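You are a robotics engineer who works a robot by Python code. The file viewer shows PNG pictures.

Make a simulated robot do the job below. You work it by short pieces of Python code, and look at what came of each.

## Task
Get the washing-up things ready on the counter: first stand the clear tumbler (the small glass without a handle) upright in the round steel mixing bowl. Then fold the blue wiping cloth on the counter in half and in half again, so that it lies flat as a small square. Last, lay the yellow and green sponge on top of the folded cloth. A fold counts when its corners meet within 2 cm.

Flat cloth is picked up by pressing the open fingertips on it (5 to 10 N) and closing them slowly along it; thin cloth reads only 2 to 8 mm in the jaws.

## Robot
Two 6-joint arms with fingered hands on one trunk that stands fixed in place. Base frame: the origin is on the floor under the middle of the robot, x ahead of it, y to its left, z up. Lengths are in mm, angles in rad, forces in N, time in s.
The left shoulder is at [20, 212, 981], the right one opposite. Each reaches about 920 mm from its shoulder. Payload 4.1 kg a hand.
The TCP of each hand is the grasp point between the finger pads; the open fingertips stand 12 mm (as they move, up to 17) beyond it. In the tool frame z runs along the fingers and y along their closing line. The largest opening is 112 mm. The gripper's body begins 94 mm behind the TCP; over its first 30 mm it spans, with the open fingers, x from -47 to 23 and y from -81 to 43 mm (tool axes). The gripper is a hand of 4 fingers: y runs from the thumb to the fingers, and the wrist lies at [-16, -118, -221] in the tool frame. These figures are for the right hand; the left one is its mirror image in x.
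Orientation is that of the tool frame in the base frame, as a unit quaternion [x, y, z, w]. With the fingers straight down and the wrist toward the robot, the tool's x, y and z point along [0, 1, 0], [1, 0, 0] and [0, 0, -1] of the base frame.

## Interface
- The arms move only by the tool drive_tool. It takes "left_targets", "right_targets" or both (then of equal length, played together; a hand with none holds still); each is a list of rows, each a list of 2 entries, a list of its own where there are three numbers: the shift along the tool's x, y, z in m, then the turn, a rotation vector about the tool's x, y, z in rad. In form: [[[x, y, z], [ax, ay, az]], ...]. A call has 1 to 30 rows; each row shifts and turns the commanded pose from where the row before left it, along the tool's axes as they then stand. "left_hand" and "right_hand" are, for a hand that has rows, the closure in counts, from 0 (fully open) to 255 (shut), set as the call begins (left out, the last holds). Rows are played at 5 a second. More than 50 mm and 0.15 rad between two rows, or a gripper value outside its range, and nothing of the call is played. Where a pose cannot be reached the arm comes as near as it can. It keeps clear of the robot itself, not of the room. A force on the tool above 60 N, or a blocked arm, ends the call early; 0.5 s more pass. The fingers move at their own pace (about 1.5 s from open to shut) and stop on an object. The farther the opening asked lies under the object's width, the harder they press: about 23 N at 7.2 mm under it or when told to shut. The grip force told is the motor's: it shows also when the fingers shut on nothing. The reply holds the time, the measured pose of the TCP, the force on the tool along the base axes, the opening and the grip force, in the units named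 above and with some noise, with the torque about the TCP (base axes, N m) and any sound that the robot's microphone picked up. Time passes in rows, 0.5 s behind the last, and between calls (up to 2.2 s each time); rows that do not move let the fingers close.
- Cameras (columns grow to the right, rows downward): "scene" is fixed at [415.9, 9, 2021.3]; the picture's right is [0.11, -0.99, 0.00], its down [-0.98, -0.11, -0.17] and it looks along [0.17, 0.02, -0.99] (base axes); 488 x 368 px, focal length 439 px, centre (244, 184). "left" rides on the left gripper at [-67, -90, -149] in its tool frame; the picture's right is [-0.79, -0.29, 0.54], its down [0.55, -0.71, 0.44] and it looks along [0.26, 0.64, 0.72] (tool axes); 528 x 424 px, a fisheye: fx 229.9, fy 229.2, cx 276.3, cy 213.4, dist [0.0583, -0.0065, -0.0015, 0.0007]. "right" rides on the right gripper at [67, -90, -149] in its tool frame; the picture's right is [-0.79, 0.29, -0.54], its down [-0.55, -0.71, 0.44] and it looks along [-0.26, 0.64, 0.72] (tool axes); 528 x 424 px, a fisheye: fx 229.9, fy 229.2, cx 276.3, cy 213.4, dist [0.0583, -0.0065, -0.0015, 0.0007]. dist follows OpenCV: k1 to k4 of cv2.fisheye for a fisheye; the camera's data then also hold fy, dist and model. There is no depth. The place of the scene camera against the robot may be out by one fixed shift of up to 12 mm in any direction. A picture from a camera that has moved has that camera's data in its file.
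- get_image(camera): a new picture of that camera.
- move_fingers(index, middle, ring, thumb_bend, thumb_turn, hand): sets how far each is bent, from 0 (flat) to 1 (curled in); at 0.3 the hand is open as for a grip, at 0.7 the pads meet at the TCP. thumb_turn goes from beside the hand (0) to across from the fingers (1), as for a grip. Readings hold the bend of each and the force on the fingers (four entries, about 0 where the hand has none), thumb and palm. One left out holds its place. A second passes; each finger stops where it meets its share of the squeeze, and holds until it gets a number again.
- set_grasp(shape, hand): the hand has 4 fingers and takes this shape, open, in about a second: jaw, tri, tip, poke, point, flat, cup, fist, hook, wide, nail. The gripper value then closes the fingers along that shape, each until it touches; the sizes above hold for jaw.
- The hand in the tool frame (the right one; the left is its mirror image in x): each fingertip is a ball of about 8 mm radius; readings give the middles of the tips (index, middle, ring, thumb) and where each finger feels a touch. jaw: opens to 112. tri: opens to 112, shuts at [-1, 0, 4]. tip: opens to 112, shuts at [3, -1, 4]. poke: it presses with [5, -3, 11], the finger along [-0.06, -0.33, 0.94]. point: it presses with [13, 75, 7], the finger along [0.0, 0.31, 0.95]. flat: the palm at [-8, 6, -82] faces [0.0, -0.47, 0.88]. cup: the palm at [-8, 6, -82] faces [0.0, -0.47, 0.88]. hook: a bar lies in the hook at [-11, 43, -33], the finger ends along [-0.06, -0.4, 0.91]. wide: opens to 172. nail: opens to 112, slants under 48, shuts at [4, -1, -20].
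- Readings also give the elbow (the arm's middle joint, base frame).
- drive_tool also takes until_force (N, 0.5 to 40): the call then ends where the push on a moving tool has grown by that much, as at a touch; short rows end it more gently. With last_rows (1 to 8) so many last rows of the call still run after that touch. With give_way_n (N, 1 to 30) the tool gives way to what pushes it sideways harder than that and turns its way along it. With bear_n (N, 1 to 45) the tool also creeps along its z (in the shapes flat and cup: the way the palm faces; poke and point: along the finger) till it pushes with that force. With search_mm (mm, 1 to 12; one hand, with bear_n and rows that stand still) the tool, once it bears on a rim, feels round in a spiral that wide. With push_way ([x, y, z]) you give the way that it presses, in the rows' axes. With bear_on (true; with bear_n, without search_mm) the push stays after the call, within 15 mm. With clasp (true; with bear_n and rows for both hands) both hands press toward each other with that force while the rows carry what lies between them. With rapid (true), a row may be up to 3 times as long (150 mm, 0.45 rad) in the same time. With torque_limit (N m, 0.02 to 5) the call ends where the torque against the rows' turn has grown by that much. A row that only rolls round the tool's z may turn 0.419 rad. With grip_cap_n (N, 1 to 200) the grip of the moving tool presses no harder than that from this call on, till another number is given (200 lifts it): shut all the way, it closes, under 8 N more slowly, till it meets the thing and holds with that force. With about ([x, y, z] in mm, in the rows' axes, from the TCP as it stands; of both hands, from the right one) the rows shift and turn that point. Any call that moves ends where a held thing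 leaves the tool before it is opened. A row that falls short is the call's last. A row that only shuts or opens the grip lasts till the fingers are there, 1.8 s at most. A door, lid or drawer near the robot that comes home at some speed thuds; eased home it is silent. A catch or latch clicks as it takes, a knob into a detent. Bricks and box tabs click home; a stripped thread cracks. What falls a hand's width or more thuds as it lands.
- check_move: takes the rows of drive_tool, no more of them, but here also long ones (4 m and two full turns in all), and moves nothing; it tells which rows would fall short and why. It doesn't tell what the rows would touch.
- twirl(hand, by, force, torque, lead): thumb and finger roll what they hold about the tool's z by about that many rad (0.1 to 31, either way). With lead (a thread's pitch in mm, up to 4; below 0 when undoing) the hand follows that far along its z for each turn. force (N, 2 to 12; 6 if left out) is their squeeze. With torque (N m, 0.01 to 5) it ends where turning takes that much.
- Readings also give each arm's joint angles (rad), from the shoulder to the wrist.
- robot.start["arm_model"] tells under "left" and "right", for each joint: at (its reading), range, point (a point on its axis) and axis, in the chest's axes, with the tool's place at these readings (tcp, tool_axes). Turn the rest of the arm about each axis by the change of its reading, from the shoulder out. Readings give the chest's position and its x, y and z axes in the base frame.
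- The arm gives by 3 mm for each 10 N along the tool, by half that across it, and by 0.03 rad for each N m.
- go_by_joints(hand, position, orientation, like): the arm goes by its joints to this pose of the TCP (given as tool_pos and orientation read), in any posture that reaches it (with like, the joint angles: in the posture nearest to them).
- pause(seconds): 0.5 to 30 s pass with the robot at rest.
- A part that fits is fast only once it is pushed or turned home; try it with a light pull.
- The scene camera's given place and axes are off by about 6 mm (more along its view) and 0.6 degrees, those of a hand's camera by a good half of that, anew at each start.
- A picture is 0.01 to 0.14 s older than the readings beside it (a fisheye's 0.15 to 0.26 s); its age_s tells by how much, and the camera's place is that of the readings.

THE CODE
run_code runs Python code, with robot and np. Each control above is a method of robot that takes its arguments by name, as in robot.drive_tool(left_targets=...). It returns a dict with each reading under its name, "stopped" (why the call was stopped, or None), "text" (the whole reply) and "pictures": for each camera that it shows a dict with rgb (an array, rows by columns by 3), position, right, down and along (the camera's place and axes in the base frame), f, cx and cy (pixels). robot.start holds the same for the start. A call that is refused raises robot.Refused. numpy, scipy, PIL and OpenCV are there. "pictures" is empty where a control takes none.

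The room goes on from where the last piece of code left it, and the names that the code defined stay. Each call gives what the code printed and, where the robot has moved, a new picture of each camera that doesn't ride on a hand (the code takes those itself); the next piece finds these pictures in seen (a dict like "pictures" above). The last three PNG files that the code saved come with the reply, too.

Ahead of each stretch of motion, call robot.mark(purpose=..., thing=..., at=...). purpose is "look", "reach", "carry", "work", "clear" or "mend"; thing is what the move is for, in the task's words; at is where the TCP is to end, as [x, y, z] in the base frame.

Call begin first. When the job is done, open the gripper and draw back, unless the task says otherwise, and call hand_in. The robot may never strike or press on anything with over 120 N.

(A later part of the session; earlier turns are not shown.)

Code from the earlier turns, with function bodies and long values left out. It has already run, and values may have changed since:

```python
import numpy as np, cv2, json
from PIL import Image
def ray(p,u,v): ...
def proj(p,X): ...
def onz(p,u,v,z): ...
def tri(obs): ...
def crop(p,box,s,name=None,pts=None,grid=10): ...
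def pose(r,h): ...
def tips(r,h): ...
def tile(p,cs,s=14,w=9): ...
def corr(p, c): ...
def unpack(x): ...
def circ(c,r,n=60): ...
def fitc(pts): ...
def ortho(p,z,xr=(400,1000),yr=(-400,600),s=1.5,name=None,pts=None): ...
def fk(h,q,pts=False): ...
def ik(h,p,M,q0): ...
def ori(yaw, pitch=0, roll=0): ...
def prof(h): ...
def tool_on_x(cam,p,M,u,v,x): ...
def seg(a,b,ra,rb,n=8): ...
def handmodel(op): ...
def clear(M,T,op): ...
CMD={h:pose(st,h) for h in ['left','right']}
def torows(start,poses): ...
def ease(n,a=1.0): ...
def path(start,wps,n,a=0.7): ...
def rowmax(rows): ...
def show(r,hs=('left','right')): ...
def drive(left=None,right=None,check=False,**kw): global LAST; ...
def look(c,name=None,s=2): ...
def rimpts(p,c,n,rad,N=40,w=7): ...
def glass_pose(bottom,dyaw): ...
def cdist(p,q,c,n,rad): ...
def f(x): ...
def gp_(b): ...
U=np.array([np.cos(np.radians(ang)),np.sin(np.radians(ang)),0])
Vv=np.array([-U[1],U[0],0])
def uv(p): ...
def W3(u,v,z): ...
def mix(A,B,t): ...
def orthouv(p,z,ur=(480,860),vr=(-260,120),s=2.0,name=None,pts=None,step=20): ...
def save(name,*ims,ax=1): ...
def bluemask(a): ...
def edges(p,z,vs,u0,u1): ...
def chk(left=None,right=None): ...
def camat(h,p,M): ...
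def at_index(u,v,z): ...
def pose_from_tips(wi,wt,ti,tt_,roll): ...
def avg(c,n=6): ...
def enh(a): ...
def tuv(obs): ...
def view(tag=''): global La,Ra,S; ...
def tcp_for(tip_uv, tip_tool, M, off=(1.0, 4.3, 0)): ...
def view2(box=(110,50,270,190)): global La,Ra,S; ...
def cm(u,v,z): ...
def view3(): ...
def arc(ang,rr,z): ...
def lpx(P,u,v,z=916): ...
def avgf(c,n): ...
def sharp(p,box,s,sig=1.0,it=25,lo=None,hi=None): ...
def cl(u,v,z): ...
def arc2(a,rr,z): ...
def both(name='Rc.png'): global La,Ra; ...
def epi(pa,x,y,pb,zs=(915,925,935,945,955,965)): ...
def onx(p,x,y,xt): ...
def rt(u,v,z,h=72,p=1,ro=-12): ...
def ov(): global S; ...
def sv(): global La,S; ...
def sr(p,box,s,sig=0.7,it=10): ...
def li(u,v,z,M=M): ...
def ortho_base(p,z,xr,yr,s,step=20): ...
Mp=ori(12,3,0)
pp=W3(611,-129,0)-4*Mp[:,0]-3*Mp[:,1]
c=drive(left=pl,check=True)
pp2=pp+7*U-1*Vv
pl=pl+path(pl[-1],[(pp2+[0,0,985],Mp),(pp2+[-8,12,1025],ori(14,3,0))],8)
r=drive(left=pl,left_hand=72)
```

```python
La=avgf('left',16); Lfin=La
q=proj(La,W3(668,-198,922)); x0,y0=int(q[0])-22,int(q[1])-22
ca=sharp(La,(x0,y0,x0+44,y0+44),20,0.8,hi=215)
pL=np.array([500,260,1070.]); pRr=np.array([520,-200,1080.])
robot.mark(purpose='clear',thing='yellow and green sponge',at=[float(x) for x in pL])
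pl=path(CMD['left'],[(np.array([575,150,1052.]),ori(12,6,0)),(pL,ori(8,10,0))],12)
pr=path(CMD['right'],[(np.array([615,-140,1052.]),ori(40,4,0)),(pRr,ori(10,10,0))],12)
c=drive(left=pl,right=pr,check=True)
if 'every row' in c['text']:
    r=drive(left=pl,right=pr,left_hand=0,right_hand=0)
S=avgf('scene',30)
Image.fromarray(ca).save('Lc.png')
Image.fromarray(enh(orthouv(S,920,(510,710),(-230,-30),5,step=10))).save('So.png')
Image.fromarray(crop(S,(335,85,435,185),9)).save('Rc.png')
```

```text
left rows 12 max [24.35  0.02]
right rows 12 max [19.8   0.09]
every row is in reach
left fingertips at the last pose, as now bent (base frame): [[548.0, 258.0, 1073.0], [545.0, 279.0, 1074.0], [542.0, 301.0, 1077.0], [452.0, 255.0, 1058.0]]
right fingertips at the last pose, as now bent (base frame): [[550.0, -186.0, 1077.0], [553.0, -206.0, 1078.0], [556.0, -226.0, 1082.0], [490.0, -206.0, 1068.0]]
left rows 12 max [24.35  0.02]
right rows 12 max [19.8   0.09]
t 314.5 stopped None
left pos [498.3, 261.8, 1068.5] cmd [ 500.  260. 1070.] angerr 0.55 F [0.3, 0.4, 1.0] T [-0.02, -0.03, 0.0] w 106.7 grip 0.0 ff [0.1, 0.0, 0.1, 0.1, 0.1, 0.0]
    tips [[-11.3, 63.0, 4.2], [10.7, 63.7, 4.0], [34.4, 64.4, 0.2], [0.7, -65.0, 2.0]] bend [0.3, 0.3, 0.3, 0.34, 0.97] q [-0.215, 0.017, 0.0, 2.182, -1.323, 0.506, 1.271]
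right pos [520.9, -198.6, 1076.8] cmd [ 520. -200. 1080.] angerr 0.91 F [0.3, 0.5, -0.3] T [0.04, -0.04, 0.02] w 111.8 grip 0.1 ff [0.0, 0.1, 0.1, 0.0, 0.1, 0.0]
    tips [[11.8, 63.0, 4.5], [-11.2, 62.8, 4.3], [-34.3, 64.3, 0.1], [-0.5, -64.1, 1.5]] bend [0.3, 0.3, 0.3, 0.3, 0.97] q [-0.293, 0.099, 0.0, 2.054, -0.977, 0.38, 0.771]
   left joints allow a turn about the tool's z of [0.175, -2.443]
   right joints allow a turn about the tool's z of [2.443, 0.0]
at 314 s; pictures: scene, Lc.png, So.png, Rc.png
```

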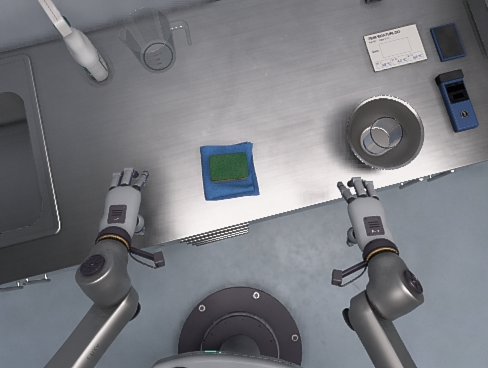

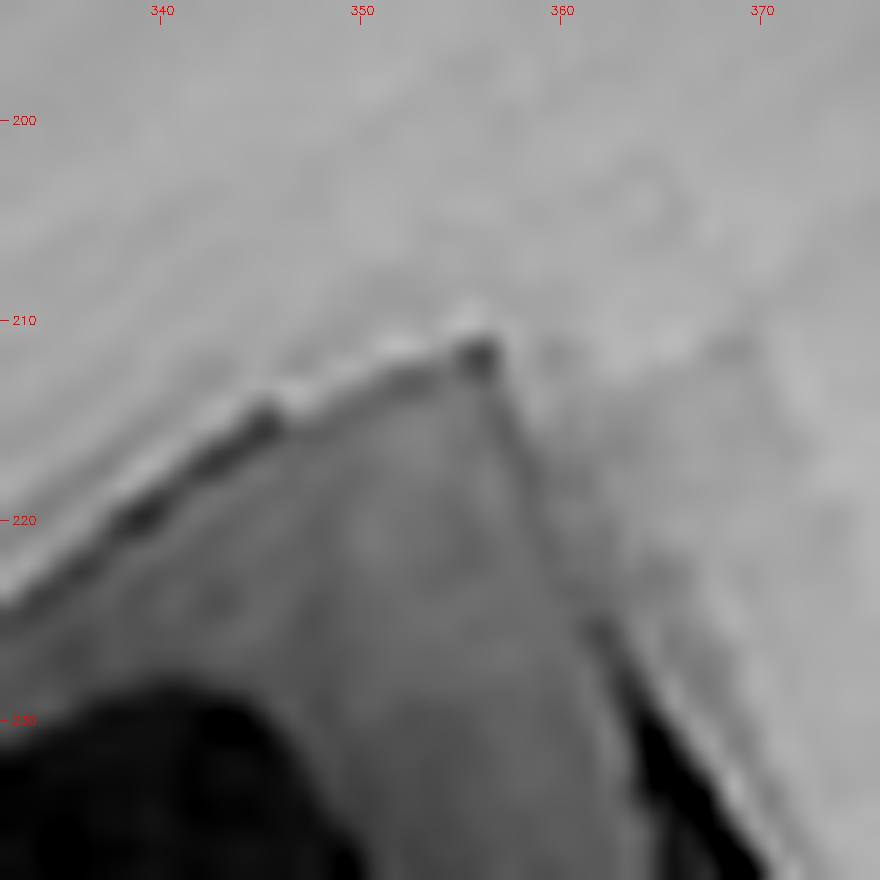

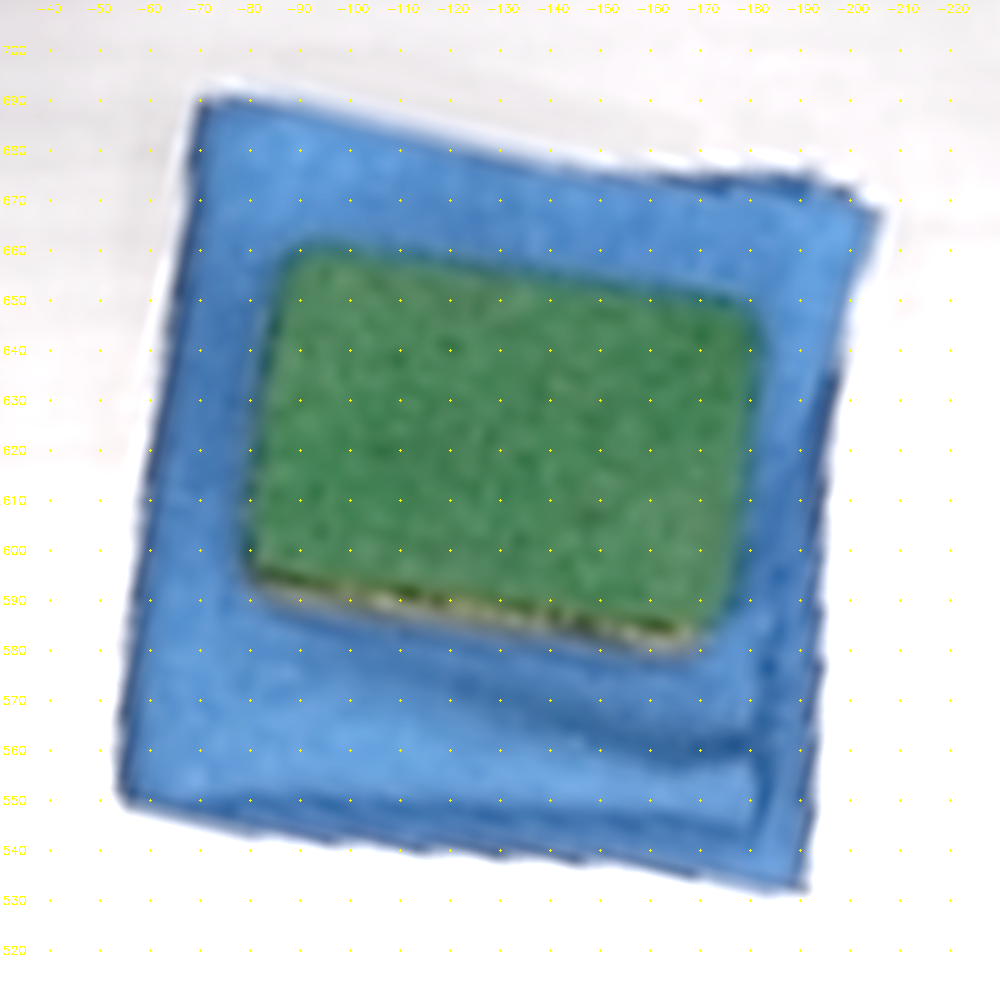

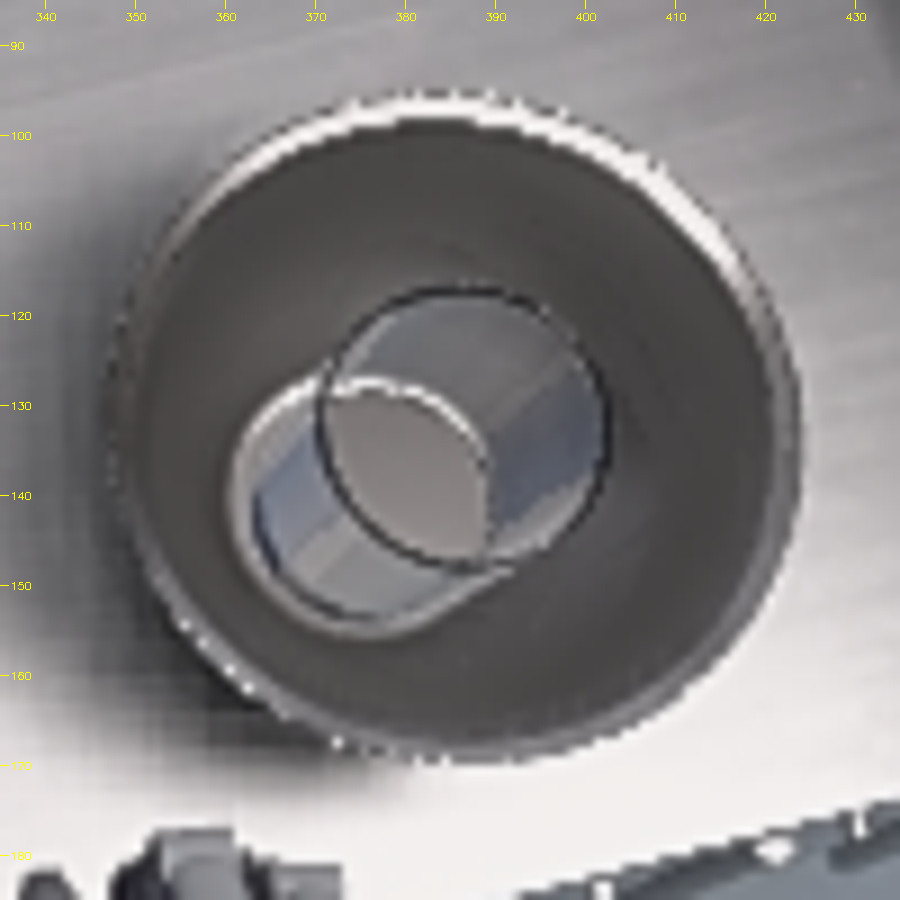

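```python
Cc,e1=tuv([(Lfin,346,214),(S,*proj(S,W3(676,-193,920)))]); Dd,e2=tuv([(Lfin,357,210.8),(S,*proj(S,W3(667.5,-206.5,920)))])
A_=np.array([672.3,-201]);B_=np.array([663,-201])
print(Cc,Dd,e1,e2)
P={'A':A_,'B':B_,'C':Cc[:2],'D':Dd[:2]}
print({a+b:round(float(np.linalg.norm(P[a]-P[b])),1) for a in P for b in P if a<b})
s0=robot.start['pictures']['scene']['rgb']
save('So.png',*[np.array(Image.fromarray(x).resize((976,736),Image.LANCZOS)) for x in (s0,S['rgb'])])
```

```text
[ 673.2 -191.8  930.9] [ 663.8 -204.5  935.1] [array([ 0.3, -0.3]), array([-0.2,  0. ])] [array([ 0.6, -0.4]), array([-0.3,  0.1])]
{'AB': 9.3, 'AC': 9.2, 'AD': 9.2, 'BC': 13.7, 'BD': 3.6, 'CD': 15.8}
at 314 s; pictures: So.png
```

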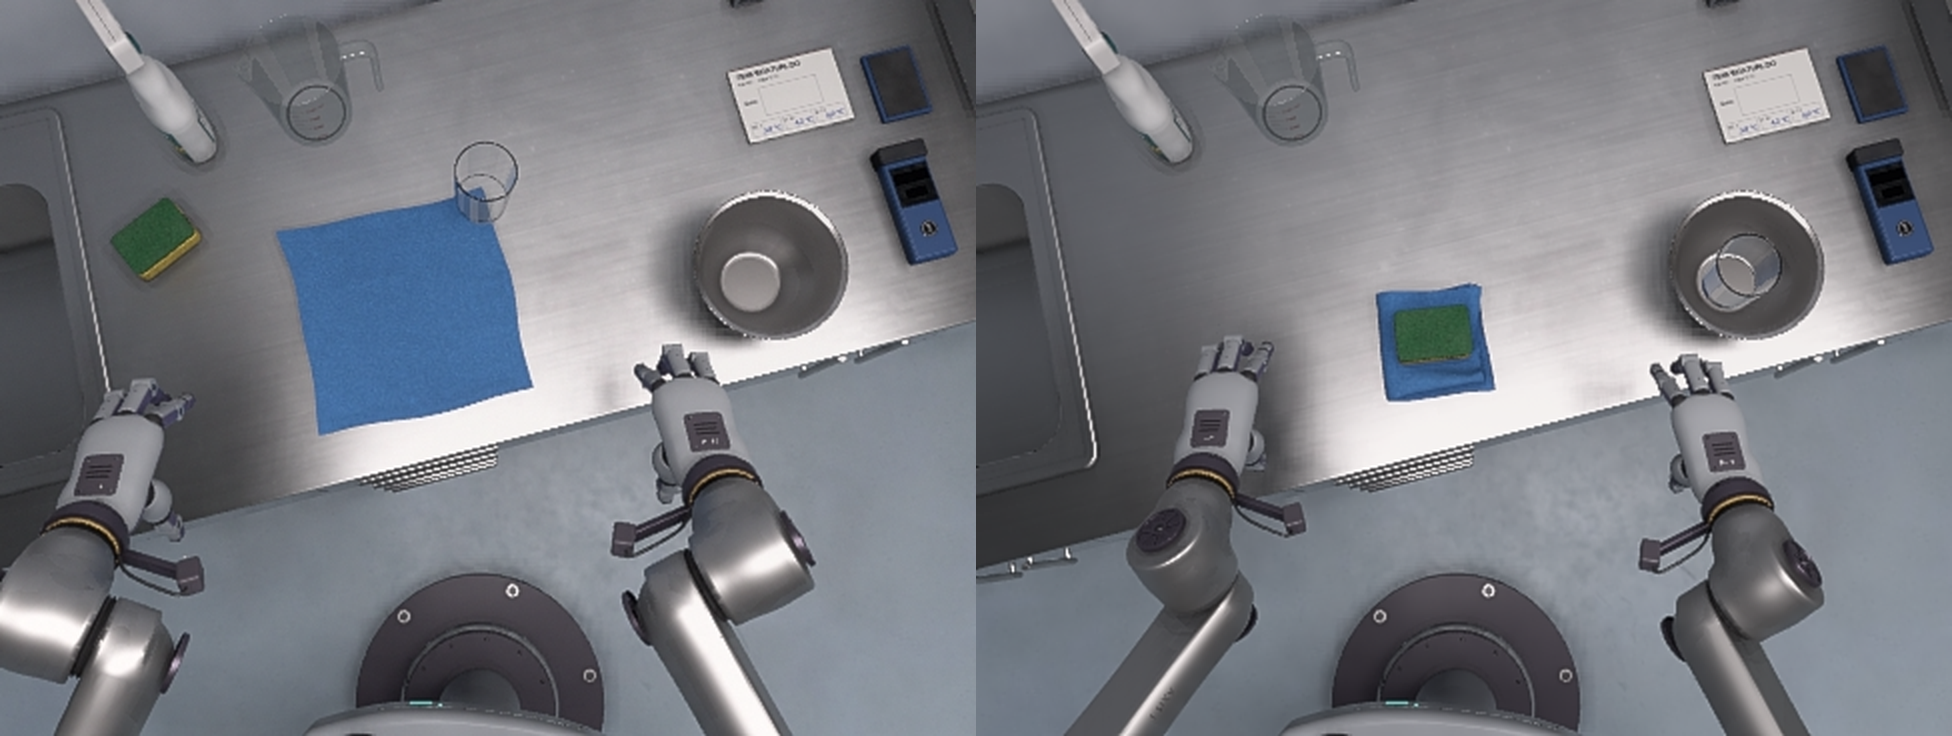

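Request:
hand_in()

```text
Handed in.
```

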